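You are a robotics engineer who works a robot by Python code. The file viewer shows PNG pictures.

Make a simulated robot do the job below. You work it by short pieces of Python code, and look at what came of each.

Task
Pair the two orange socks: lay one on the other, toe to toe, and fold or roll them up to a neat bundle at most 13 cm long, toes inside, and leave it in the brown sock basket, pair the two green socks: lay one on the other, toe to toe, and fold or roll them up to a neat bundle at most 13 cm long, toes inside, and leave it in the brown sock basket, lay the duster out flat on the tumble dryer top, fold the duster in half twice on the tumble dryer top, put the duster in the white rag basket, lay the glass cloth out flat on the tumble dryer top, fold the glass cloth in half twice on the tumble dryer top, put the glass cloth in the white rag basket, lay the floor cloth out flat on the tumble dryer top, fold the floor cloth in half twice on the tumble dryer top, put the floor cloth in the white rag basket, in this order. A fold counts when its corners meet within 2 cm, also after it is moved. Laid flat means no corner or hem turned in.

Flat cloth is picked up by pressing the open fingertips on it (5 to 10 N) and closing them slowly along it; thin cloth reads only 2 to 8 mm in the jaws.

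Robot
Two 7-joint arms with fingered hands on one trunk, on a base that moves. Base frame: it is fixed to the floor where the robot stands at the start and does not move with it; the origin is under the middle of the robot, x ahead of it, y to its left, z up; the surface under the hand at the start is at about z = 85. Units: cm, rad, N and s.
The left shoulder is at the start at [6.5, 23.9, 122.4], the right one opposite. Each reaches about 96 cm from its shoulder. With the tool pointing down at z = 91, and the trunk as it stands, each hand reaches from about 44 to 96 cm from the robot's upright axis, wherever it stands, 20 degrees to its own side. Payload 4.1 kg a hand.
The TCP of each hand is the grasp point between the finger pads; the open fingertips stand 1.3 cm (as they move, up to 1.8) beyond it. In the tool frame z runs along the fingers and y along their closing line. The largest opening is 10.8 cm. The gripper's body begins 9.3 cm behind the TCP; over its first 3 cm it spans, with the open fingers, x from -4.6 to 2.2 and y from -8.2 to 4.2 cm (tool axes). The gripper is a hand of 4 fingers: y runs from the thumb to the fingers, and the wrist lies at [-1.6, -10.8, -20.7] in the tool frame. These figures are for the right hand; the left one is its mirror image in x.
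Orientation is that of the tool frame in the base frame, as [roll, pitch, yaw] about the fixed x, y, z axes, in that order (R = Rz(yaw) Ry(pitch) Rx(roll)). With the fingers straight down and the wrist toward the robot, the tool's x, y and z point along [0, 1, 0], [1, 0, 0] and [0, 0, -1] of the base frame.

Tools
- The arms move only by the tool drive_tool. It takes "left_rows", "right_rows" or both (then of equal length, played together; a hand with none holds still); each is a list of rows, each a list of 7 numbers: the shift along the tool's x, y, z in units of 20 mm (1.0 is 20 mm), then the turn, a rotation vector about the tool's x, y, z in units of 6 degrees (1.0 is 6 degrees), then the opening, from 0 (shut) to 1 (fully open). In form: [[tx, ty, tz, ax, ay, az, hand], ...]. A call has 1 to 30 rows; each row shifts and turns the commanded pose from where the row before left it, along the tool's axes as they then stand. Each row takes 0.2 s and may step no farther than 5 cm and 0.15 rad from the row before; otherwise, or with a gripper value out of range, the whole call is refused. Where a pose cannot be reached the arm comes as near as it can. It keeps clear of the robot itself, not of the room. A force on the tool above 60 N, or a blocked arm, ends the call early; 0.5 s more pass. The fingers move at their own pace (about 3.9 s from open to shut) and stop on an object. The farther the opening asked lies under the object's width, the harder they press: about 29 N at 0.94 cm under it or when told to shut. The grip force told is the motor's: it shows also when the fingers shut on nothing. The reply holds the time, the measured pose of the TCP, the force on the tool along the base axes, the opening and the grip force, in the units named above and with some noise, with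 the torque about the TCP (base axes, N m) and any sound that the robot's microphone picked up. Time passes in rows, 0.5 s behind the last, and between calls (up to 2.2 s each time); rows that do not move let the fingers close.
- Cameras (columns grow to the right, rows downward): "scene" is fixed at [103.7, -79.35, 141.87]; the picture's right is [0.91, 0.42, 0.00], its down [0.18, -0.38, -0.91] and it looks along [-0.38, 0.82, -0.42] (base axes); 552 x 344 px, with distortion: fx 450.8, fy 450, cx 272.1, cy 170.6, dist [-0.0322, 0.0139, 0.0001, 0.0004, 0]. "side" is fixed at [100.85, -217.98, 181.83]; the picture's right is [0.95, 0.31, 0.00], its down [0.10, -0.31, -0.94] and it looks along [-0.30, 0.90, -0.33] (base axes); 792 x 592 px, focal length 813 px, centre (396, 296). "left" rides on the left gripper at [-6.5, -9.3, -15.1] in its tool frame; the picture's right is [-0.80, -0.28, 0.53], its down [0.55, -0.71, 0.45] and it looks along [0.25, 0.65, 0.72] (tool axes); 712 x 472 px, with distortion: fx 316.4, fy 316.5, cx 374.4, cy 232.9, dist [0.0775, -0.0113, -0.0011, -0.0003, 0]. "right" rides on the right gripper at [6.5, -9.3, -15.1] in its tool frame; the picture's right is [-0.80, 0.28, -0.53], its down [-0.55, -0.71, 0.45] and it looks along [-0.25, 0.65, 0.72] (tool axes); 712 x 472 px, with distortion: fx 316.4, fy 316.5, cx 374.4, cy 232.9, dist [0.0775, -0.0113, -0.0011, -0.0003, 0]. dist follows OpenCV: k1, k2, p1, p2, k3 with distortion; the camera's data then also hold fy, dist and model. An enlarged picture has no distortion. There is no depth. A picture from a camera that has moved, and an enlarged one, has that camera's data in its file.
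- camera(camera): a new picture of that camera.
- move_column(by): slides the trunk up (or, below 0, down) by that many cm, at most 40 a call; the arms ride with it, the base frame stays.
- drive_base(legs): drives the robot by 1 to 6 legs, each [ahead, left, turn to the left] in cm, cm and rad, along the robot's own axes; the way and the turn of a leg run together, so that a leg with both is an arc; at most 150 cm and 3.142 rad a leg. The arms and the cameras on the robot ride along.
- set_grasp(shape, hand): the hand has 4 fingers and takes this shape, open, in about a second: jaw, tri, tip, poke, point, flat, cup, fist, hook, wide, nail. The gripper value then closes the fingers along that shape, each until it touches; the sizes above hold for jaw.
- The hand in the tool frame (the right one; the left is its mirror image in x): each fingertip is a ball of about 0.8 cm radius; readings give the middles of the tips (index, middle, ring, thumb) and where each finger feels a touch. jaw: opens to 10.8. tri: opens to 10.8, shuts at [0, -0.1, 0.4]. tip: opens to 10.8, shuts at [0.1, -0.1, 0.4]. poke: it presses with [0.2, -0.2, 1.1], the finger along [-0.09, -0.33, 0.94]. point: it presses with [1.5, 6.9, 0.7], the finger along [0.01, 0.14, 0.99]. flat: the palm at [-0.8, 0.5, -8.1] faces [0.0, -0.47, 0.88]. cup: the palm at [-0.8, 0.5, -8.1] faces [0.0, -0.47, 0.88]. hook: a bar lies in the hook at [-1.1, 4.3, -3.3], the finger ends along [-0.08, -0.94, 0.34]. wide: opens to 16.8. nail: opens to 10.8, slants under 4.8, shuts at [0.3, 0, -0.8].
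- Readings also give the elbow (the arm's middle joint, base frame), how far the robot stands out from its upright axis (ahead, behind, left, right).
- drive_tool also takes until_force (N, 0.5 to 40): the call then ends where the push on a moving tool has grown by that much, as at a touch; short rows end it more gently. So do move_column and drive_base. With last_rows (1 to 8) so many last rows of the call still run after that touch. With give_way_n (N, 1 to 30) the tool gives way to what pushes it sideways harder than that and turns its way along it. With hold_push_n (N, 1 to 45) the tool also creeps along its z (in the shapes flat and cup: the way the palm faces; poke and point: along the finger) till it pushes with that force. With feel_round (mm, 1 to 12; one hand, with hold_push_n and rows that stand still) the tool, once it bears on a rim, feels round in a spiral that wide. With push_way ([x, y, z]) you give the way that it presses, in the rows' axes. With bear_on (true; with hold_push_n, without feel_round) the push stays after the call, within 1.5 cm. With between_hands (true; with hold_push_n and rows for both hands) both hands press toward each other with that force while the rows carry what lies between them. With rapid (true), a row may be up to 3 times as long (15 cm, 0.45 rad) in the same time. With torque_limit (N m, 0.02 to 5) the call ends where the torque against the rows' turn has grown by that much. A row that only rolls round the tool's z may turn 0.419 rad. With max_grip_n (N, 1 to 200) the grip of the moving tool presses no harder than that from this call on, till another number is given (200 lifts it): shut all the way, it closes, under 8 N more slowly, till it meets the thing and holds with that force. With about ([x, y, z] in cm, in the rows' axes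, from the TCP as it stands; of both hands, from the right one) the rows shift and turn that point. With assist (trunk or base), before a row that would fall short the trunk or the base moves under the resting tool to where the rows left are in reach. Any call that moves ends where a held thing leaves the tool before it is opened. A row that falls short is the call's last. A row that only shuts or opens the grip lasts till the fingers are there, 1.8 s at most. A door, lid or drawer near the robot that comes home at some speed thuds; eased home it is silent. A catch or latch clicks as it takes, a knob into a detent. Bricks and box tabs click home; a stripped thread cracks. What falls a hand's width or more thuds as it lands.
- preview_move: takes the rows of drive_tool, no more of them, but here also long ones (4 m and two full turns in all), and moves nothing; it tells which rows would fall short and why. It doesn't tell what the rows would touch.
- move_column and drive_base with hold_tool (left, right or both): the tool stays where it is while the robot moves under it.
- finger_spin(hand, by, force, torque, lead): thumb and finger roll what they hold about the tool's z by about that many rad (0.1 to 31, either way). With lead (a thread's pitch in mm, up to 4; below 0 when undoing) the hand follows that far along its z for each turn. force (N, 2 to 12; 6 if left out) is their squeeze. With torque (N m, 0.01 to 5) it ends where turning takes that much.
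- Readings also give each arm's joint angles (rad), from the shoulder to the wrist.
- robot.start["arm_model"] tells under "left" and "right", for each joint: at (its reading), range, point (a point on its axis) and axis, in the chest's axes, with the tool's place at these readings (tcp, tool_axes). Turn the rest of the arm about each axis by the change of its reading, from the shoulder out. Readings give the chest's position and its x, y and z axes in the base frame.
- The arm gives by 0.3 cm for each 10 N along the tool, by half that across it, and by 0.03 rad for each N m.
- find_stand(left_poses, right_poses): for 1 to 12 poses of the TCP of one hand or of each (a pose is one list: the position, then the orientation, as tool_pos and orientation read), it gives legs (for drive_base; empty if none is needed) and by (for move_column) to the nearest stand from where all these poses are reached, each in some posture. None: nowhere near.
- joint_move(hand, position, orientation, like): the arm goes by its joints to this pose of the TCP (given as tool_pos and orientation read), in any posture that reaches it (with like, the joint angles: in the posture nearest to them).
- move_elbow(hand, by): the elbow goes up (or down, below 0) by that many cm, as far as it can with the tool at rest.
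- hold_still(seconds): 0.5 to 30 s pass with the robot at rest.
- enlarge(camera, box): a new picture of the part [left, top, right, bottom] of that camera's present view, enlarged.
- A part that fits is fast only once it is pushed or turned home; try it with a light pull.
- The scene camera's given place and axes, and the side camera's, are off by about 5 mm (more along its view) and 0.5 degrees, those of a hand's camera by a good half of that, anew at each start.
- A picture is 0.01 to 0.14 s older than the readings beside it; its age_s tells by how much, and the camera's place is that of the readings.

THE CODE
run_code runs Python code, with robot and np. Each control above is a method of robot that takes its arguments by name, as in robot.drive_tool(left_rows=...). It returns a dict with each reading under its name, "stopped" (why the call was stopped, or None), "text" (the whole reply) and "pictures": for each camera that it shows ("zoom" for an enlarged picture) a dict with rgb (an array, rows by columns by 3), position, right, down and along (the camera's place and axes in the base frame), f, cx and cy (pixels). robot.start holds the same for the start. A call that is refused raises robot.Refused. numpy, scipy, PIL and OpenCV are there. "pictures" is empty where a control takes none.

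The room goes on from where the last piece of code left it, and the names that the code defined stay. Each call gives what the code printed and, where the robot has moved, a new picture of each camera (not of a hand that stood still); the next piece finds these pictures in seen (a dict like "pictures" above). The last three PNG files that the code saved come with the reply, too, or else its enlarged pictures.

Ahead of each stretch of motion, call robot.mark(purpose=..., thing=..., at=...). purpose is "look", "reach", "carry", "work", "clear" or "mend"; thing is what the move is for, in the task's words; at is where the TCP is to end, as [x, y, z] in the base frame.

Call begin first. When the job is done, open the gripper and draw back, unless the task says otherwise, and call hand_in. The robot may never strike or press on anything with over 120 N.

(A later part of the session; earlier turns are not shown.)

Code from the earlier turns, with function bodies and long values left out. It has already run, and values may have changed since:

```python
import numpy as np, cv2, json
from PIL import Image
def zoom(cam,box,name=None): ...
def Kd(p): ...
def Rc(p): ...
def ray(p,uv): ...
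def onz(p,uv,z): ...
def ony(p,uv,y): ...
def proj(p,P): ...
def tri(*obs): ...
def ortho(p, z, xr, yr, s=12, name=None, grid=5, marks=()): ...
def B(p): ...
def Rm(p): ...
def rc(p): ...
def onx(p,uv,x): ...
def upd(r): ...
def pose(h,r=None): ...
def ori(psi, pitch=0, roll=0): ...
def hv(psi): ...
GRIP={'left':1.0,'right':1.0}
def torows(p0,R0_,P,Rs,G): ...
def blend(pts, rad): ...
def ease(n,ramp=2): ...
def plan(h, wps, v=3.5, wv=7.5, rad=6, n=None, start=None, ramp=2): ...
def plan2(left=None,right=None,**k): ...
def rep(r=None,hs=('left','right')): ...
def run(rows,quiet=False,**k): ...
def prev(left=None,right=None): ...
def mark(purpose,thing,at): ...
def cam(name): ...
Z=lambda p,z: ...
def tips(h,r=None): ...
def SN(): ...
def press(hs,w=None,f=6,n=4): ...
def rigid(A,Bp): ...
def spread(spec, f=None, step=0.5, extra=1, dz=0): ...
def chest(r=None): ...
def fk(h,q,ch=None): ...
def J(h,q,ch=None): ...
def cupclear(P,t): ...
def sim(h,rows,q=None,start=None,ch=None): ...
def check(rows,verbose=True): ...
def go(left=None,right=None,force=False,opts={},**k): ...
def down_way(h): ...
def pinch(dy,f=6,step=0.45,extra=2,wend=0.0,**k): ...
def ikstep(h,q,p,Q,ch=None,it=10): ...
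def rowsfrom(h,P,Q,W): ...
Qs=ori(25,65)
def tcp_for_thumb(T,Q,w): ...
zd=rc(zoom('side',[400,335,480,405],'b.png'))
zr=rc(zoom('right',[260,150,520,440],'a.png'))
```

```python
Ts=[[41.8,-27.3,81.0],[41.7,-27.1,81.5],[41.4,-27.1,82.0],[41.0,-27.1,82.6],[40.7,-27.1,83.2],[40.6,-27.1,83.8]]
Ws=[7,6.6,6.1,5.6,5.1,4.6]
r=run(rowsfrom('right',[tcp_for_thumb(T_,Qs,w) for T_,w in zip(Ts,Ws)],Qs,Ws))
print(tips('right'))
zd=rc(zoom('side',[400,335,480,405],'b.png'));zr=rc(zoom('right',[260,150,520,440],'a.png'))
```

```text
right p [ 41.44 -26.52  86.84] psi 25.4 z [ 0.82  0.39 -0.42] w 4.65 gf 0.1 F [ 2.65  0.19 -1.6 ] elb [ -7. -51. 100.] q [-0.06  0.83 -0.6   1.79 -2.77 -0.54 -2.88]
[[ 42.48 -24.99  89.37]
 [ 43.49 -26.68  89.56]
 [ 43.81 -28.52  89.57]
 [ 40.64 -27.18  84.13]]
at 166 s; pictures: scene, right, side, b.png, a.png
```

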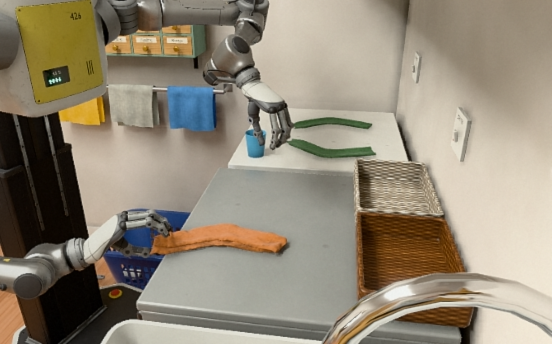

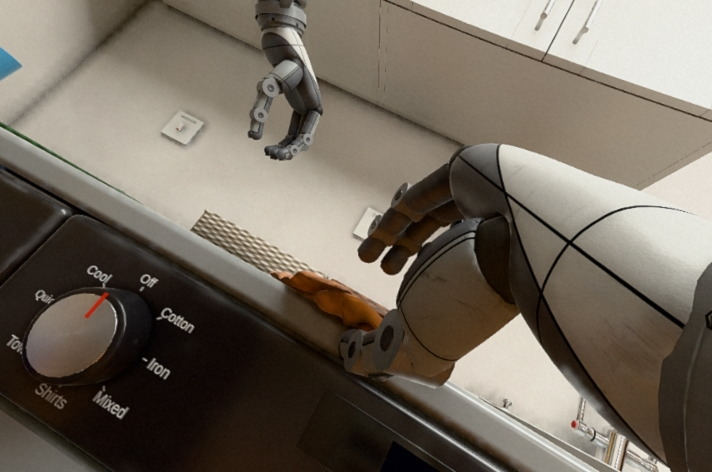

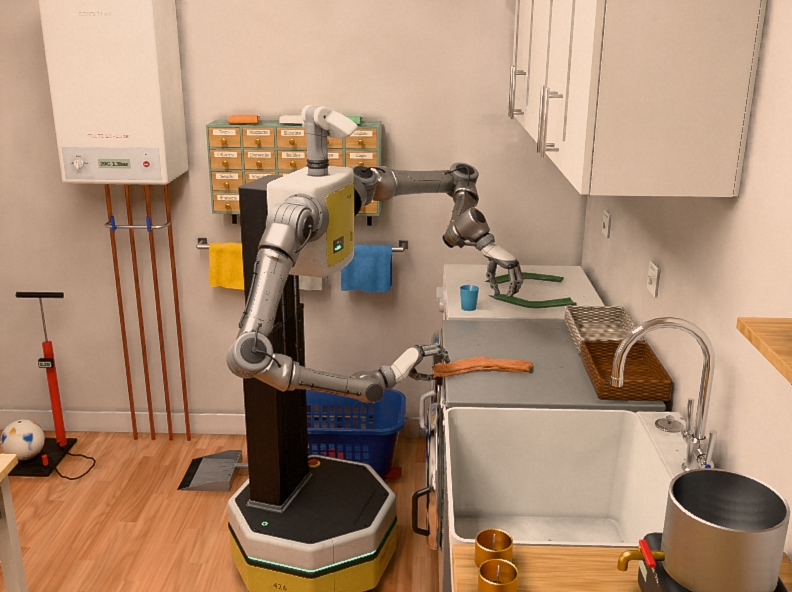

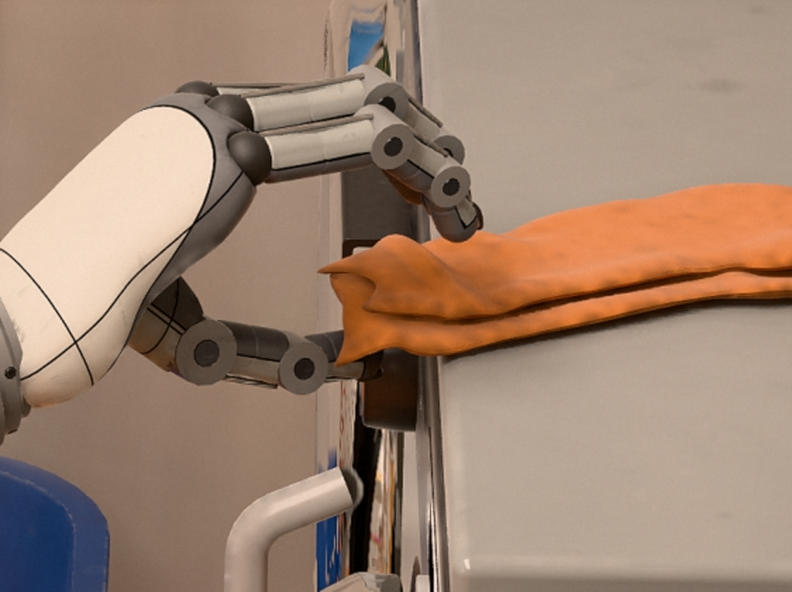

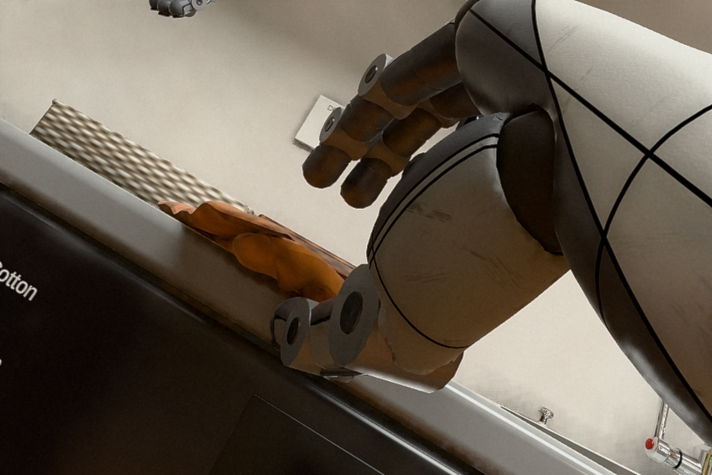

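```python
Ts=[[41.0,-26.9,84.0],[41.4,-26.7,84.1],[41.6,-26.6,84.2]]+[[41.6,-26.6,84.4]]*9
Ws=[4.2,3.8,3.4,3.0,2.5,2.0,1.5,1.0,0.5,0,0,0]
mark('work','orange socks',tcp_for_thumb(Ts[-1],Qs,0))
r=run(rowsfrom('right',[tcp_for_thumb(T_,Qs,w) for T_,w in zip(Ts,Ws)],Qs,Ws),max_grip_n=15)
print(tips('right'))
zd=rc(zoom('side',[400,335,480,405],'b.png'));zr=rc(zoom('right',[260,150,520,440],'a.png'))
```

```text
right p [ 41.59 -26.51  85.54] psi 24.9 z [ 0.82  0.38 -0.42] w 0.0 gf 15.4 F [ 1.14 -1.88  2.  ] elb [ -6. -50.  99.] q [-0.06  0.81 -0.6   1.75 -2.78 -0.56 -2.88]
[[ 41.74 -25.32  85.69]
 [ 42.64 -27.01  85.88]
 [ 42.9  -28.97  85.67]
 [ 41.63 -26.52  84.33]]
at 170 s; pictures: scene, right, side, b.png, a.png
```

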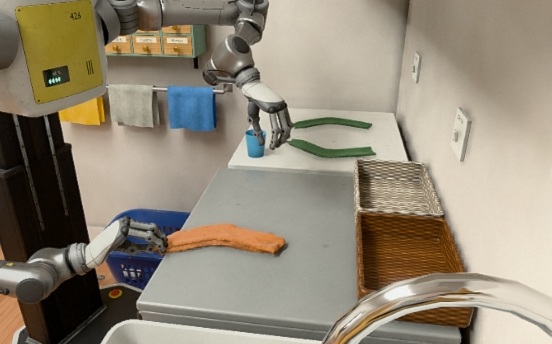

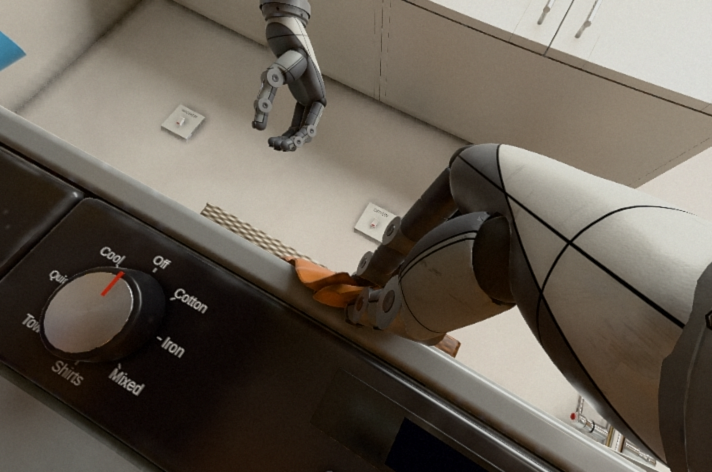

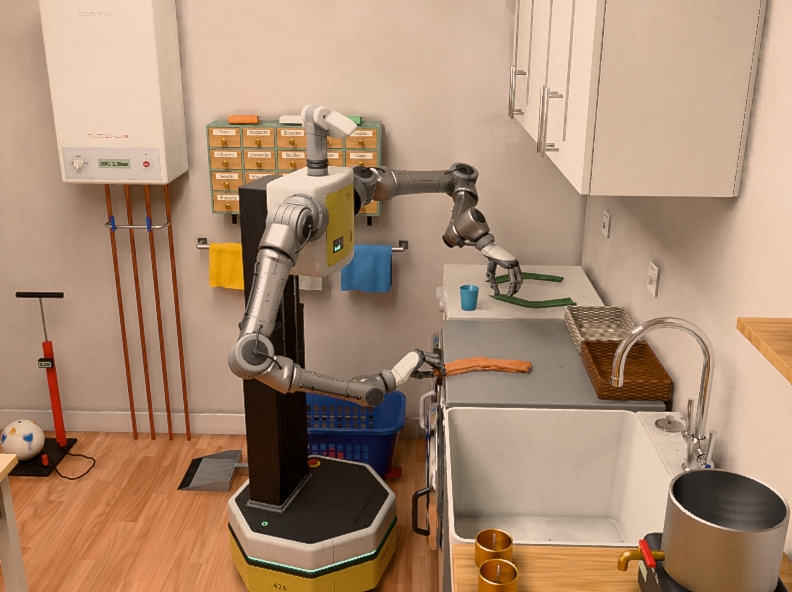

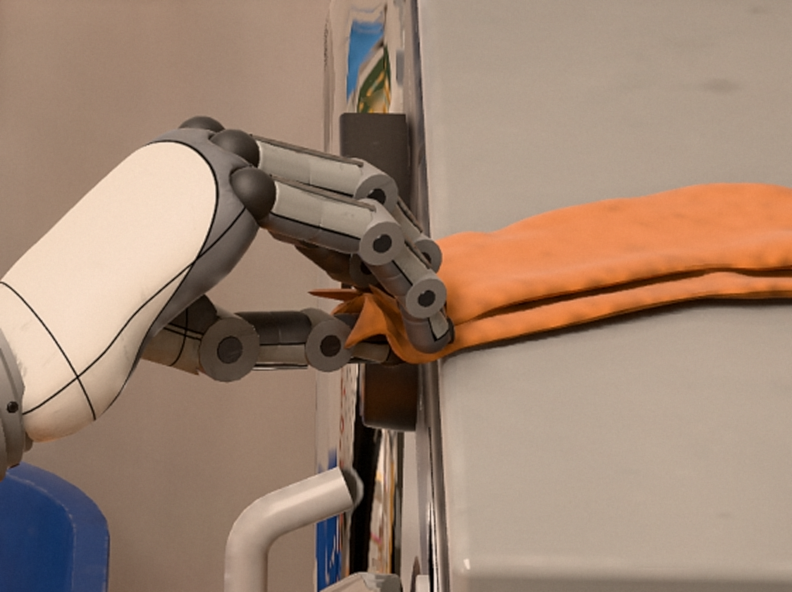

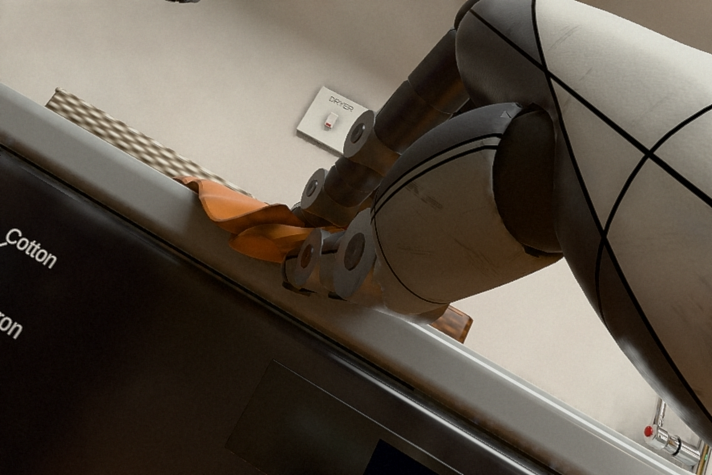

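```python
Rr=[([41.9,-26.3,88.8],ori(25,54)),([44.8,-24.7,92.6],ori(22,30)),([50,-22.6,94.0],ori(14,0)),([54.8,-21.5,92],ori(6,-24)),([56.8,-21.2,88.2],ori(3,-35))]
mark('work','orange socks',Rr[-1][0])
r=go(right=Rr,v=1.8,wv=6,rad=2)
zoom('side',[430,320,550,395],'b.png');zs=rc(zoom('scene',[170,190,320,285],'c.png'));Vr=cam('right');Vl=cam('left')
a=ortho(Vr,86,(42,72),(-34,-10),18);b=ortho(zs,86,(42,72),(-34,-10),18);c=ortho(Vl,86,(42,72),(-34,-10),18)
Image.fromarray(np.hstack([a,b,c])).save('a.png')
```

```text
chk right n 20 cup 48 cupboard 33 top 16 margin 0.07(j7) err 0.00 elb [ 31. -39. 107.] q [ 0.91  0.33 -0.61  1.2  -2.38  1.74 -2.8 ]
right p [ 56.86 -21.13  87.93] psi 2.9 z [-0.58 -0.03 -0.82] w 0.0 gf 14.8 F [ 2.29 -2.2  -1.7 ] elb [ 32. -41. 110.] q [ 0.98  0.41 -0.79  1.19 -2.21  1.64 -2.72]
at 175 s; pictures: scene, right, side, b.png, c.png, a.png
```

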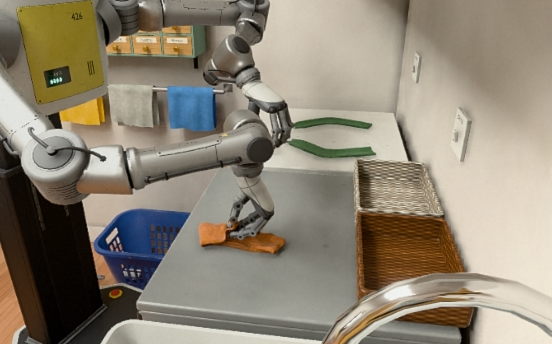

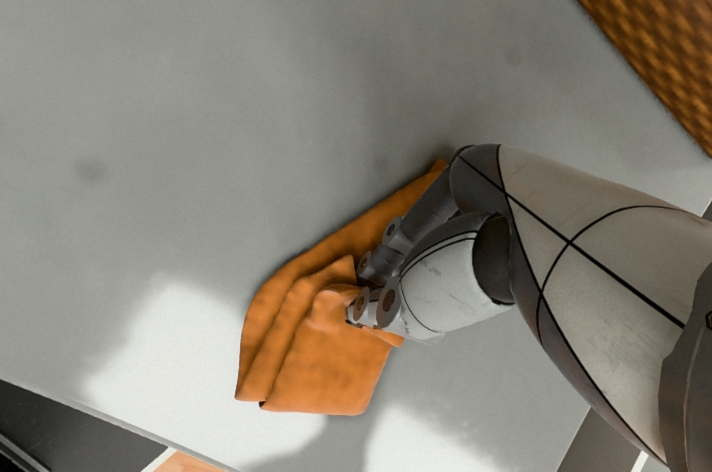

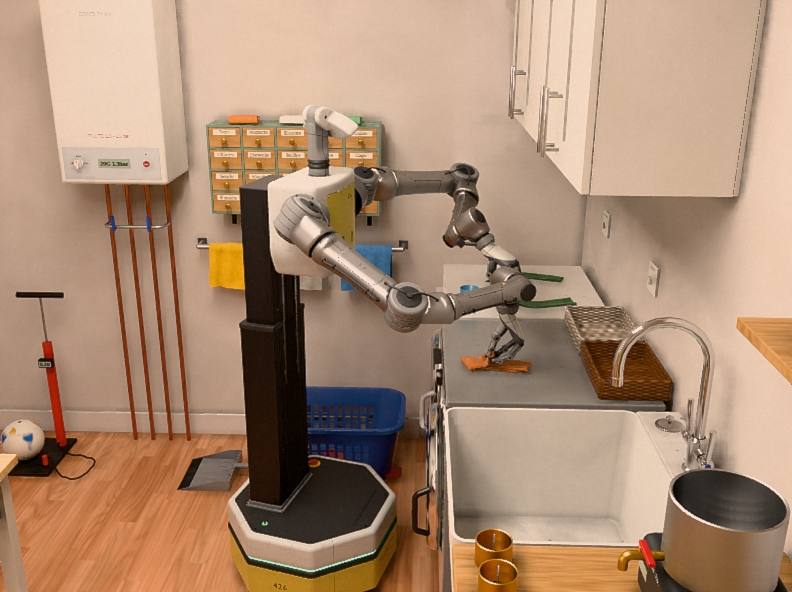

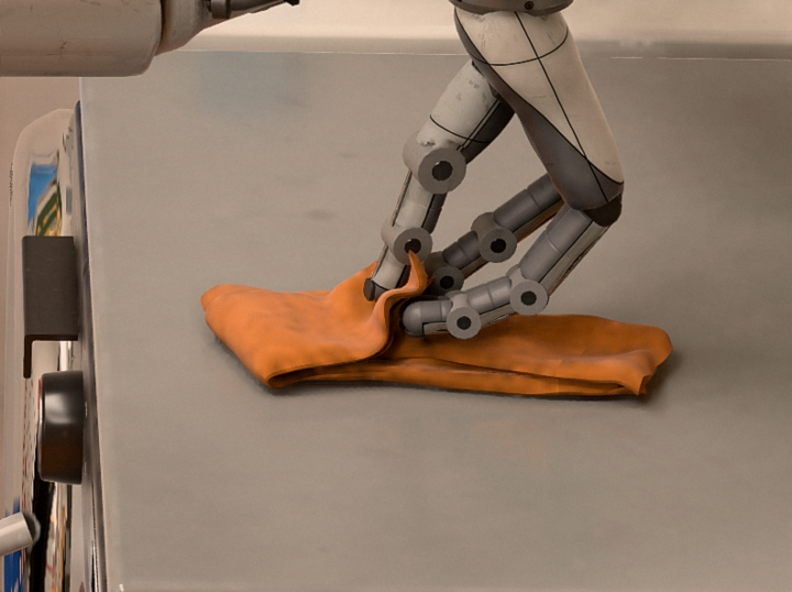

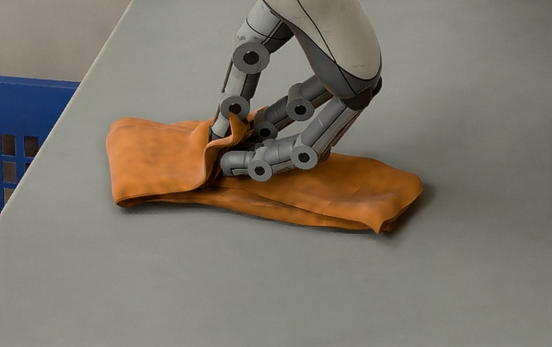

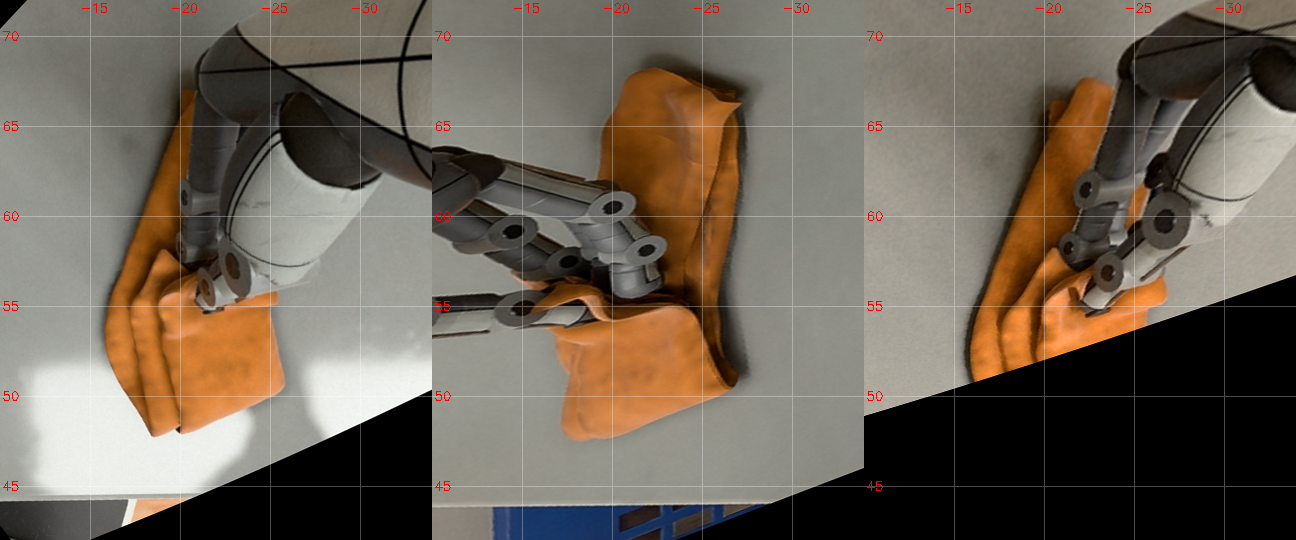

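```python
r=go(right=[([57.5,-20.6,88.0],ori(5,-35))],v=0.8,n=3)
mark('clear','orange socks',[52,-22,94])
r=spread({'right':(2.2,-0.45)},step=0.5,extra=0)
pr=pose('right')[0]
r=go(right=[(pr+[3.2,0,0.9],ori(5,-25)),([59,-21.5,94.5],ori(8,-8),3.6),([50,-22.5,94.5],ori(16,20),3.6)],v=2.4,wv=6,rad=3)
zoom('side',[430,320,550,395],'b.png');zs=rc(zoom('scene',[170,190,320,285],'c.png'));Vr=cam('right');Vl=cam('left')
a=ortho(Vr,86,(42,72),(-34,-10),18);b=ortho(zs,86,(42,72),(-34,-10),18);c=ortho(Vl,86,(42,72),(-34,-10),18)
Image.fromarray(np.hstack([a,b,c])).save('a.png')
```

```text
chk right n 3 cup 47 cupboard 35 top 21 margin 0.25(j7) err 0.00 elb [ 33. -41. 110.] q [ 1.    0.39 -0.8   1.16 -2.21  1.63 -2.76]
right p [ 57.54 -20.7   87.94] psi 5.2 z [-0.57 -0.05 -0.82] w 0.0 gf 15.3 F [ 3.31 -0.41 -3.1 ] elb [ 32. -41. 110.] q [ 1.    0.39 -0.8   1.15 -2.2   1.62 -2.76]
right p [ 56.95 -20.77  88.42] psi 5.1 z [-0.57 -0.05 -0.82] w 2.18 gf 0.0 F [ 2.99 -0.83 -3.7 ] elb [ 32. -41. 110.] q [ 0.99  0.4  -0.8   1.19 -2.19  1.64 -2.75]
 chk right n 12 cup 47 cupboard 32 top 22 margin 0.23(j5) err 0.00 elb [ 13. -55. 106.] q [ 0.52  0.84 -0.66  2.18 -2.64  1.   -2.53]
right p [ 49.91 -22.51  94.43] psi 16.1 z [ 0.33  0.1  -0.94] w 3.63 gf 0.0 F [ 2.73 -0.24 -1.8 ] elb [ 13. -55. 105.] q [ 0.51  0.83 -0.66  2.17 -2.63  1.   -2.54]
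at 181 s; pictures: scene, right, side, b.png, c.png, a.png
```

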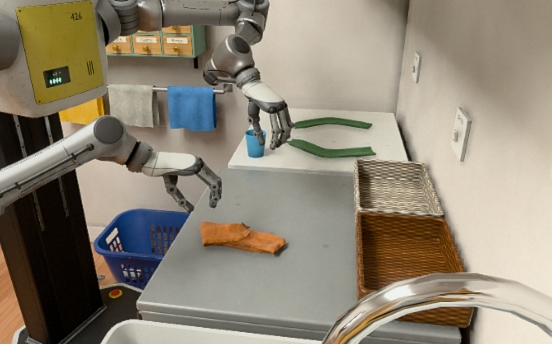

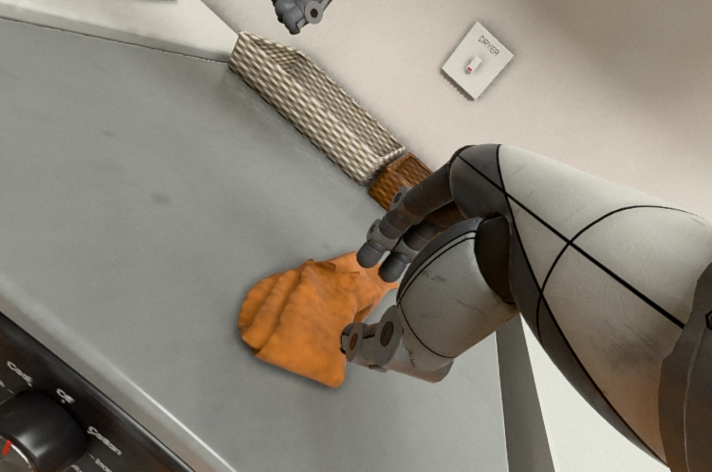

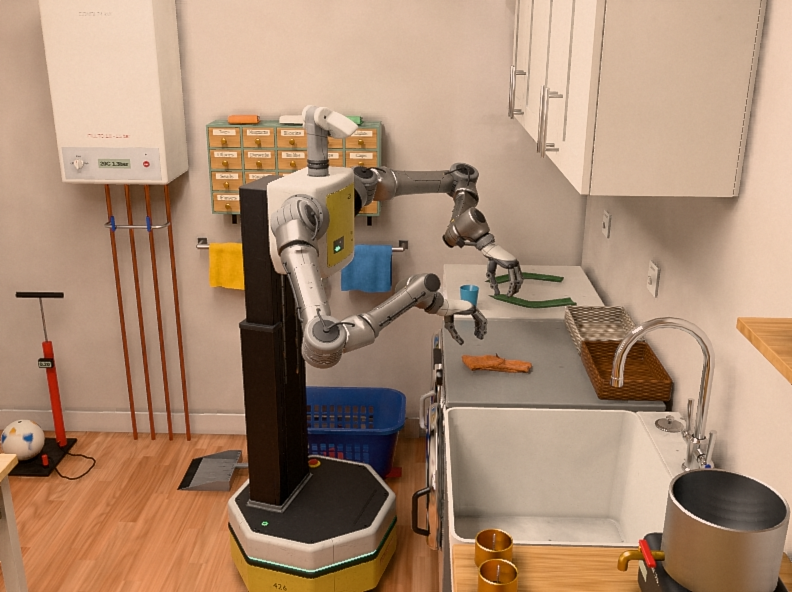

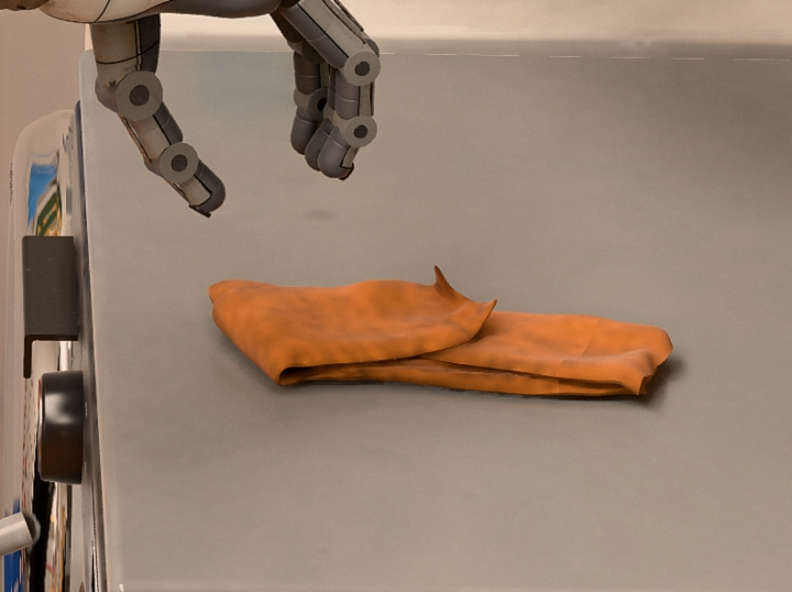

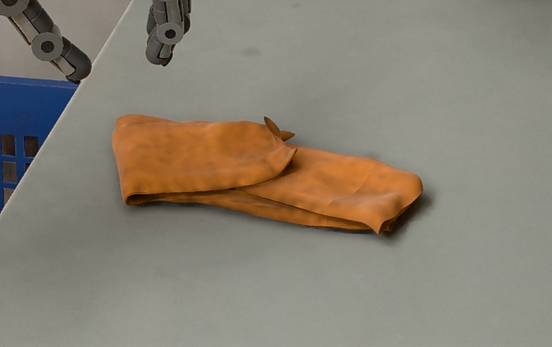

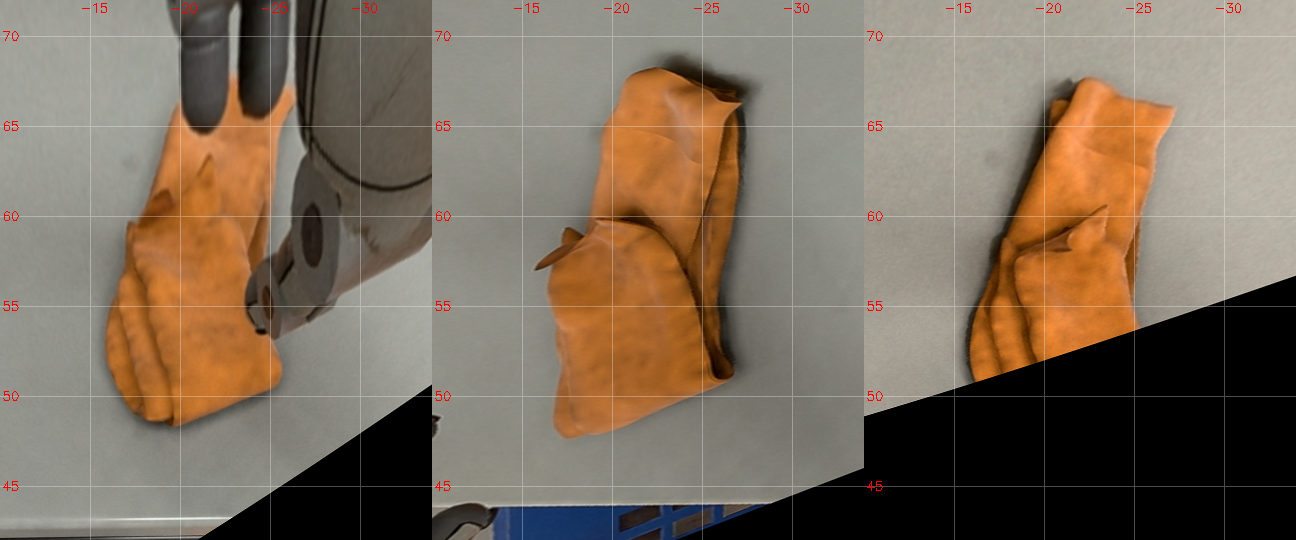

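```python
Qs=ori(20,16); d=hv(20)
Tq=np.array([49.3,-21.9,85.95])-1.2*d
g=tcp_for_thumb(Tq,Qs,3.4)
mark('reach','orange socks',g)
r=go(right=[(g+[-.5,0,2.5],Qs,3.4),(g,)],v=1.5,rad=2)
r=run({'right_rows':[[0,0,0,0,0,0,GRIP['right']]]*3},hold_push_n=4,push_way=down_way('right'))
print(tips('right'))
zoom('side',[440,330,520,385],'a.png')
mark('work','orange socks',g)
r=pinch({'right':0.45},f=4,max_grip_n=15,push_way=down_way('right'))
pr=pose('right')[0]
zoom('side',[440,330,520,385],'b.png');zoom('right',[260,200,460,400],'c.png');
```

```text
chk right n 8 cup 52 cupboard 48 top 16 margin 0.23(j5) err 0.00 elb [ 13. -53. 104.] q [ 0.5   0.78 -0.77  2.01 -2.63  0.86 -2.63]
right p [ 50.37 -21.45  87.04] psi 19.8 z [ 0.26  0.09 -0.96] w 3.51 gf 0.0 F [-1.18 -0.5   1.6 ] elb [ 13. -53. 104.] q [ 0.5   0.78 -0.77  2.01 -2.64  0.87 -2.63]
  > right_touch: [-, -, -, [0.19, -2.9, 1.31]]
right p [ 50.32 -21.45  87.06] psi 19.8 z [ 0.26  0.09 -0.96] w 3.25 gf 0.1 F [ 0.06 -1.26  4.3 ] elb [ 13. -53. 104.] q [ 0.5   0.78 -0.77  2.01 -2.63  0.87 -2.63]
  > right_touch: [-, -, -, [0.23, -2.78, 1.27]]
[[ 52.3  -19.83  87.33]
 [ 52.94 -21.57  87.29]
 [ 53.52 -23.26  87.75]
 [ 48.2  -22.4   86.11]]
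right p [ 51.81 -20.92  86.41] psi 19.8 z [ 0.27  0.09 -0.96] w 1.41 gf 14.9 F [-1.73 -2.11  5.4 ] elb [ 14. -52. 103.] q [ 0.52  0.75 -0.78  1.96 -2.65  0.85 -2.64]
at 187 s; pictures: scene, right, side, a.png, b.png, c.png
```

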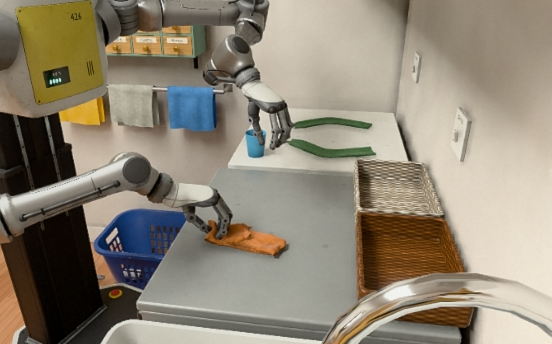

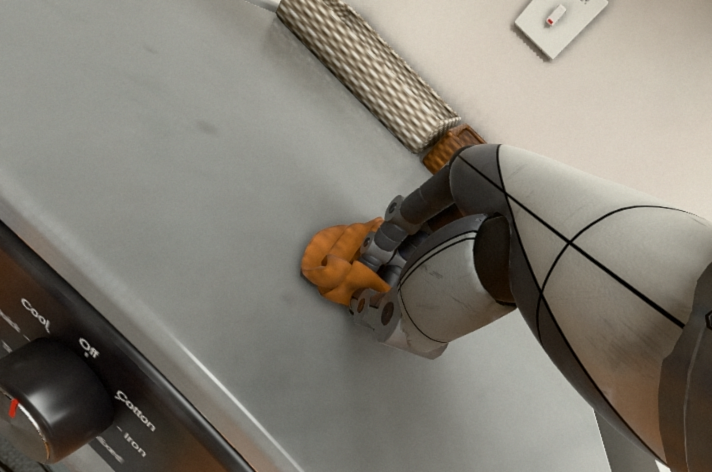

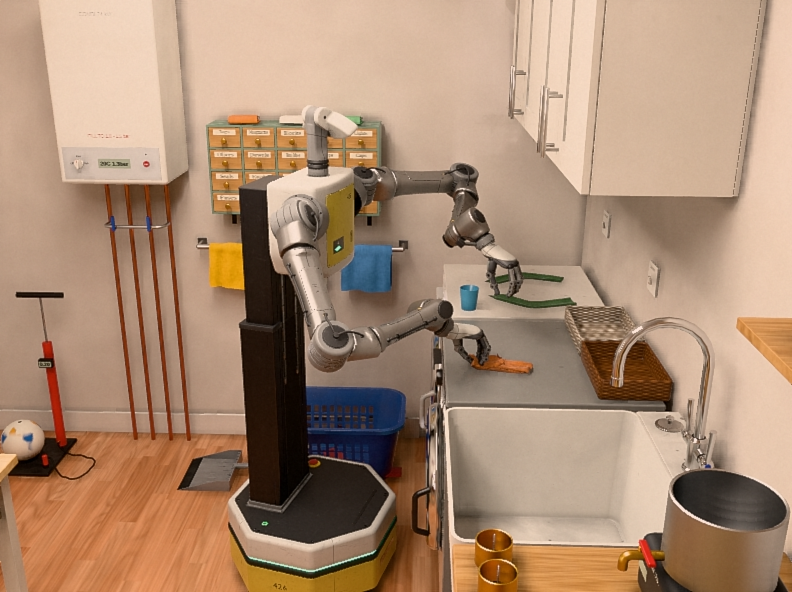

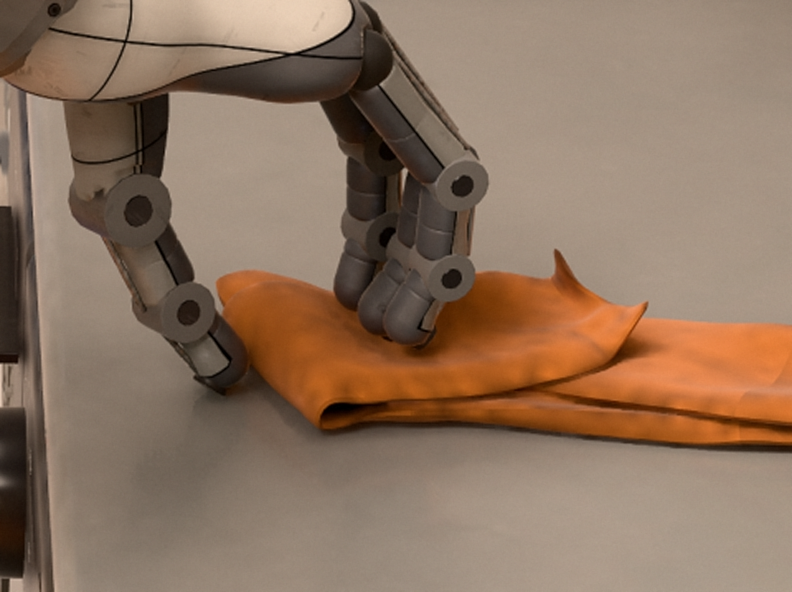

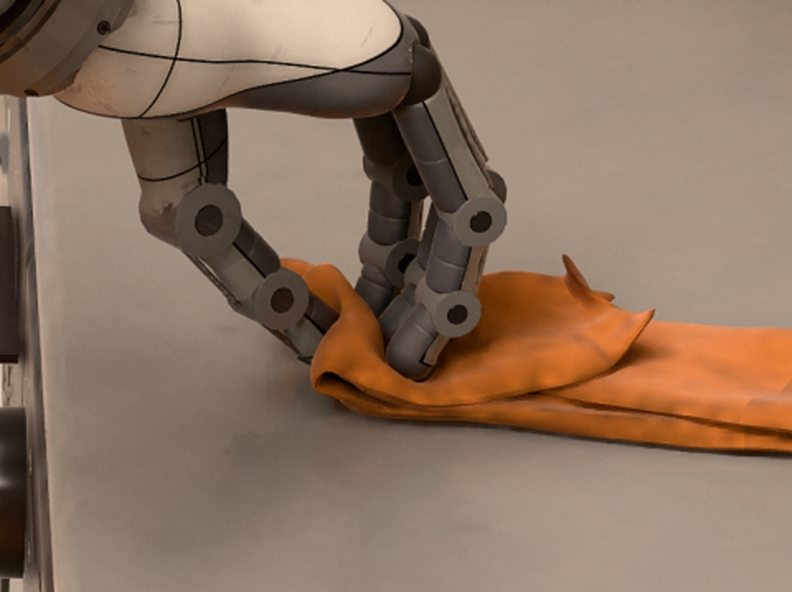

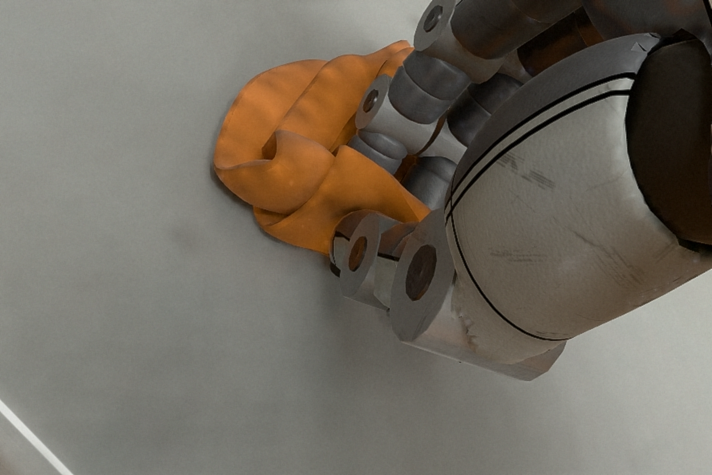

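```python
Rr=[([53.0,-21,91.5],ori(16,5)),([57,-21.6,94.6],ori(5,-12)),([62,-22.6,93.8],ori(-10,-28)),([64.6,-23.2,90.0],ori(-18,-38))]
mark('work','orange socks',Rr[-1][0])
r=go(right=Rr,v=1.6,wv=6,rad=2)
zoom('side',[465,320,565,395],'b.png');zs=rc(zoom('scene',[210,190,330,280],'c.png'));Vr=cam('right');zl=rc(zoom('left',[480,110,712,290]))
a=ortho(Vr,86,(52,76),(-32,-12),20);b=ortho(Vr,88.5,(52,76),(-32,-12),20);c=cv2.resize(zl['rgb'],(720,480))
Image.fromarray(np.hstack([a,b,c])).save('a.png')
```

```text
chk right n 16 cup 50 cupboard 29 top 16 margin 0.23(j5) err 0.00 elb [ 36. -37. 114.] q [ 1.14  0.3  -0.7   0.73 -2.23  1.6  -2.62]
right p [ 64.66 -23.08  89.69] psi -17.8 z [-0.59  0.19 -0.78] w 1.06 gf 15.1 F [ 2.1  -2.14 -2.7 ] elb [ 36. -37. 115.] q [ 1.15  0.3  -0.74  0.72 -2.19  1.58 -2.62]
at 192 s; pictures: scene, right, side, b.png, c.png, a.png
```

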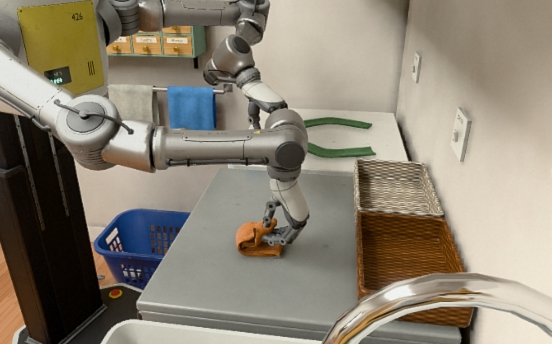

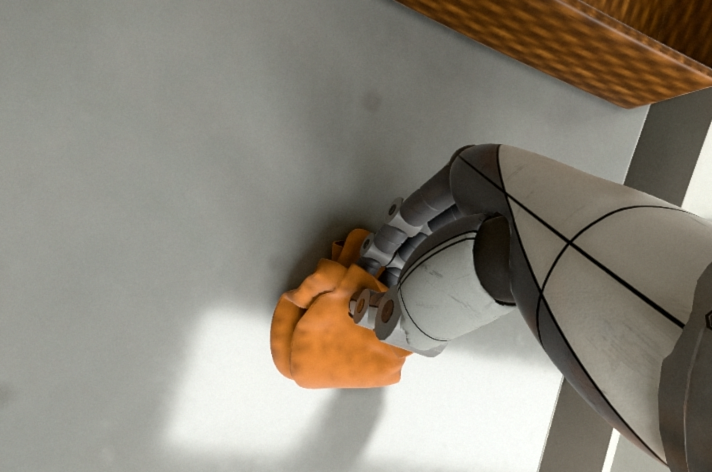

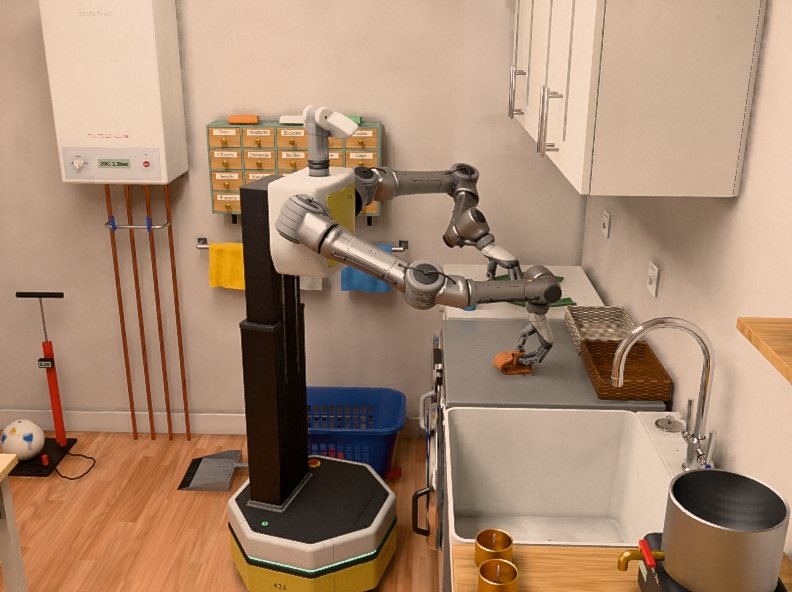

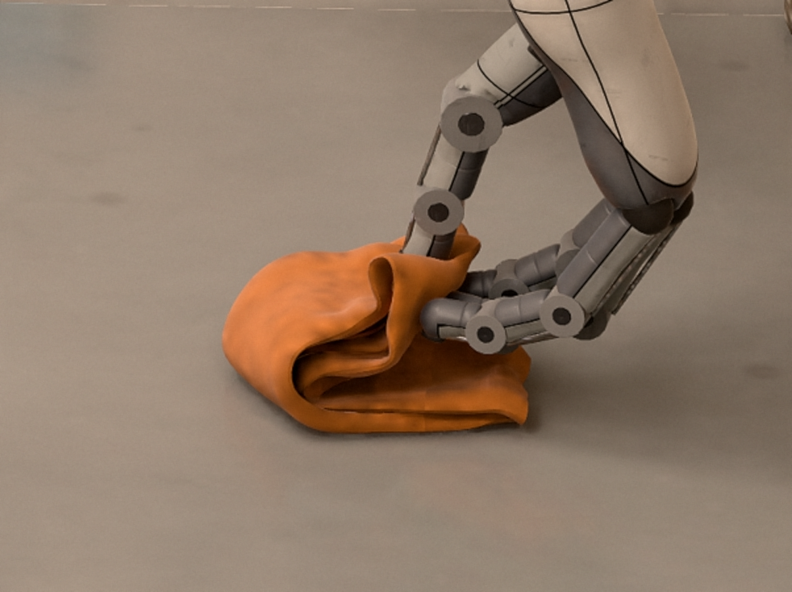

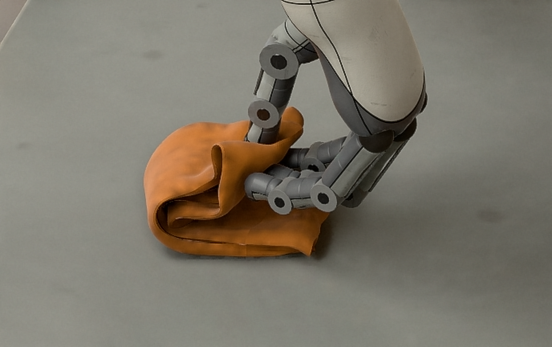

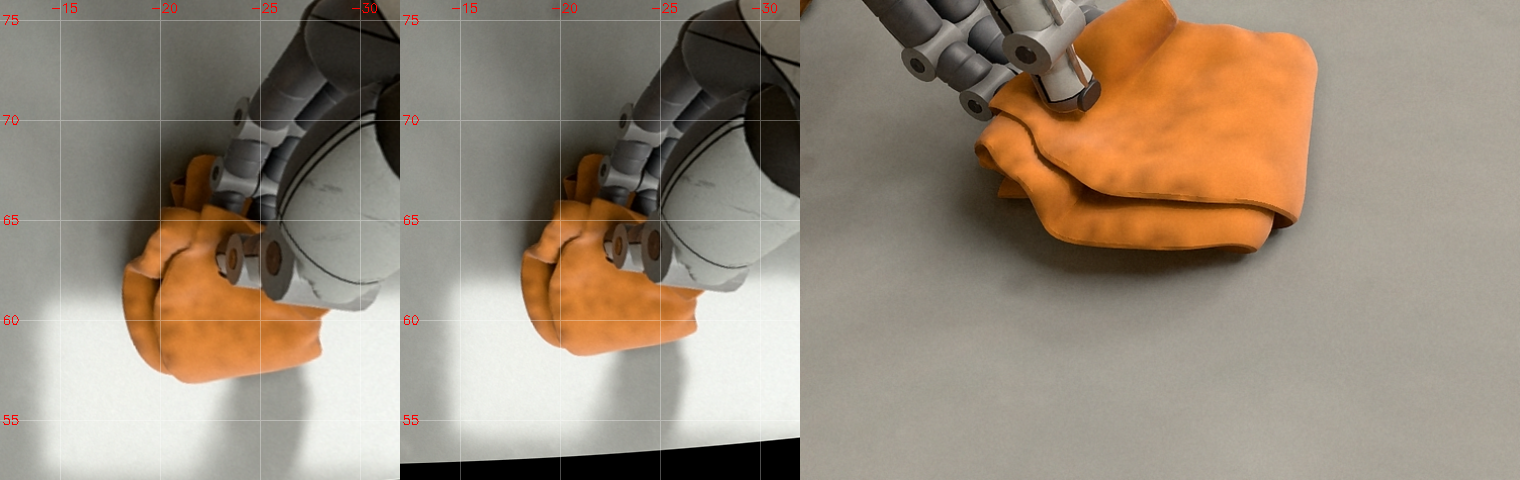

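```python
mark('work','orange socks',[66.3,-23.7,88.6])
r=go(right=[([66.4,-23.7,88.7],ori(-18,-38))],v=0.8,n=4)
mark('clear','orange socks',[70,-24.5,95])
r=spread({'right':(2.6,-0.45)},step=0.5,extra=0)
pr=pose('right')[0]
r=go(right=[(pr+[3.6,-1.0,0.6],ori(-18,-24)),([70,-24.5,95],ori(-12,-8),5)],v=1.6,wv=5,rad=2)
zoom('side',[465,320,565,395],'b.png');zs=rc(zoom('scene',[210,190,330,280],'c.png'));Vr=cam('right');zl=rc(zoom('left',[480,110,712,290]))
a=ortho(Vr,86,(52,76),(-32,-12),20);b=ortho(zl,87.5,(52,76),(-32,-12),20);c=cv2.resize(zl['rgb'],(720,480))
Image.fromarray(np.hstack([a,b,c])).save('a.png')
```

```text
chk right n 4 cup 53 cupboard 33 top 21 margin 0.31(j7) err 0.00 elb [ 37. -35. 116.] q [ 1.19  0.26 -0.73  0.56 -2.2   1.52 -2.69]
right p [ 66.49 -23.73  88.77] psi -18.1 z [-0.59  0.19 -0.79] w 1.06 gf 15.1 F [ 1.08 -1.34 -2.3 ] elb [ 37. -35. 116.] q [ 1.19  0.26 -0.74  0.56 -2.2   1.52 -2.7 ]
right p [ 65.84 -23.54  89.23] psi -18.1 z [-0.59  0.19 -0.79] w 2.41 gf 0.1 F [ 2.69 -1.17 -3.2 ] elb [ 37. -36. 116.] q [ 1.18  0.28 -0.75  0.63 -2.19  1.55 -2.66]
 chk right n 9 cup 53 cupboard 29 top 22 margin 0.35(j7) err 0.00 elb [ 34. -43. 115.] q [ 1.11  0.48 -0.82  1.19 -2.38  1.34 -2.43]
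right p [ 69.79 -24.56  95.09] psi -12.2 z [-0.13  0.03 -0.99] w 4.69 gf 0.0 F [ 1.26 -1.08 -4.1 ] elb [ 33. -43. 115.] q [ 1.09  0.47 -0.77  1.21 -2.41  1.36 -2.44]
at 197 s; pictures: scene, right, side, b.png, c.png, a.png
```

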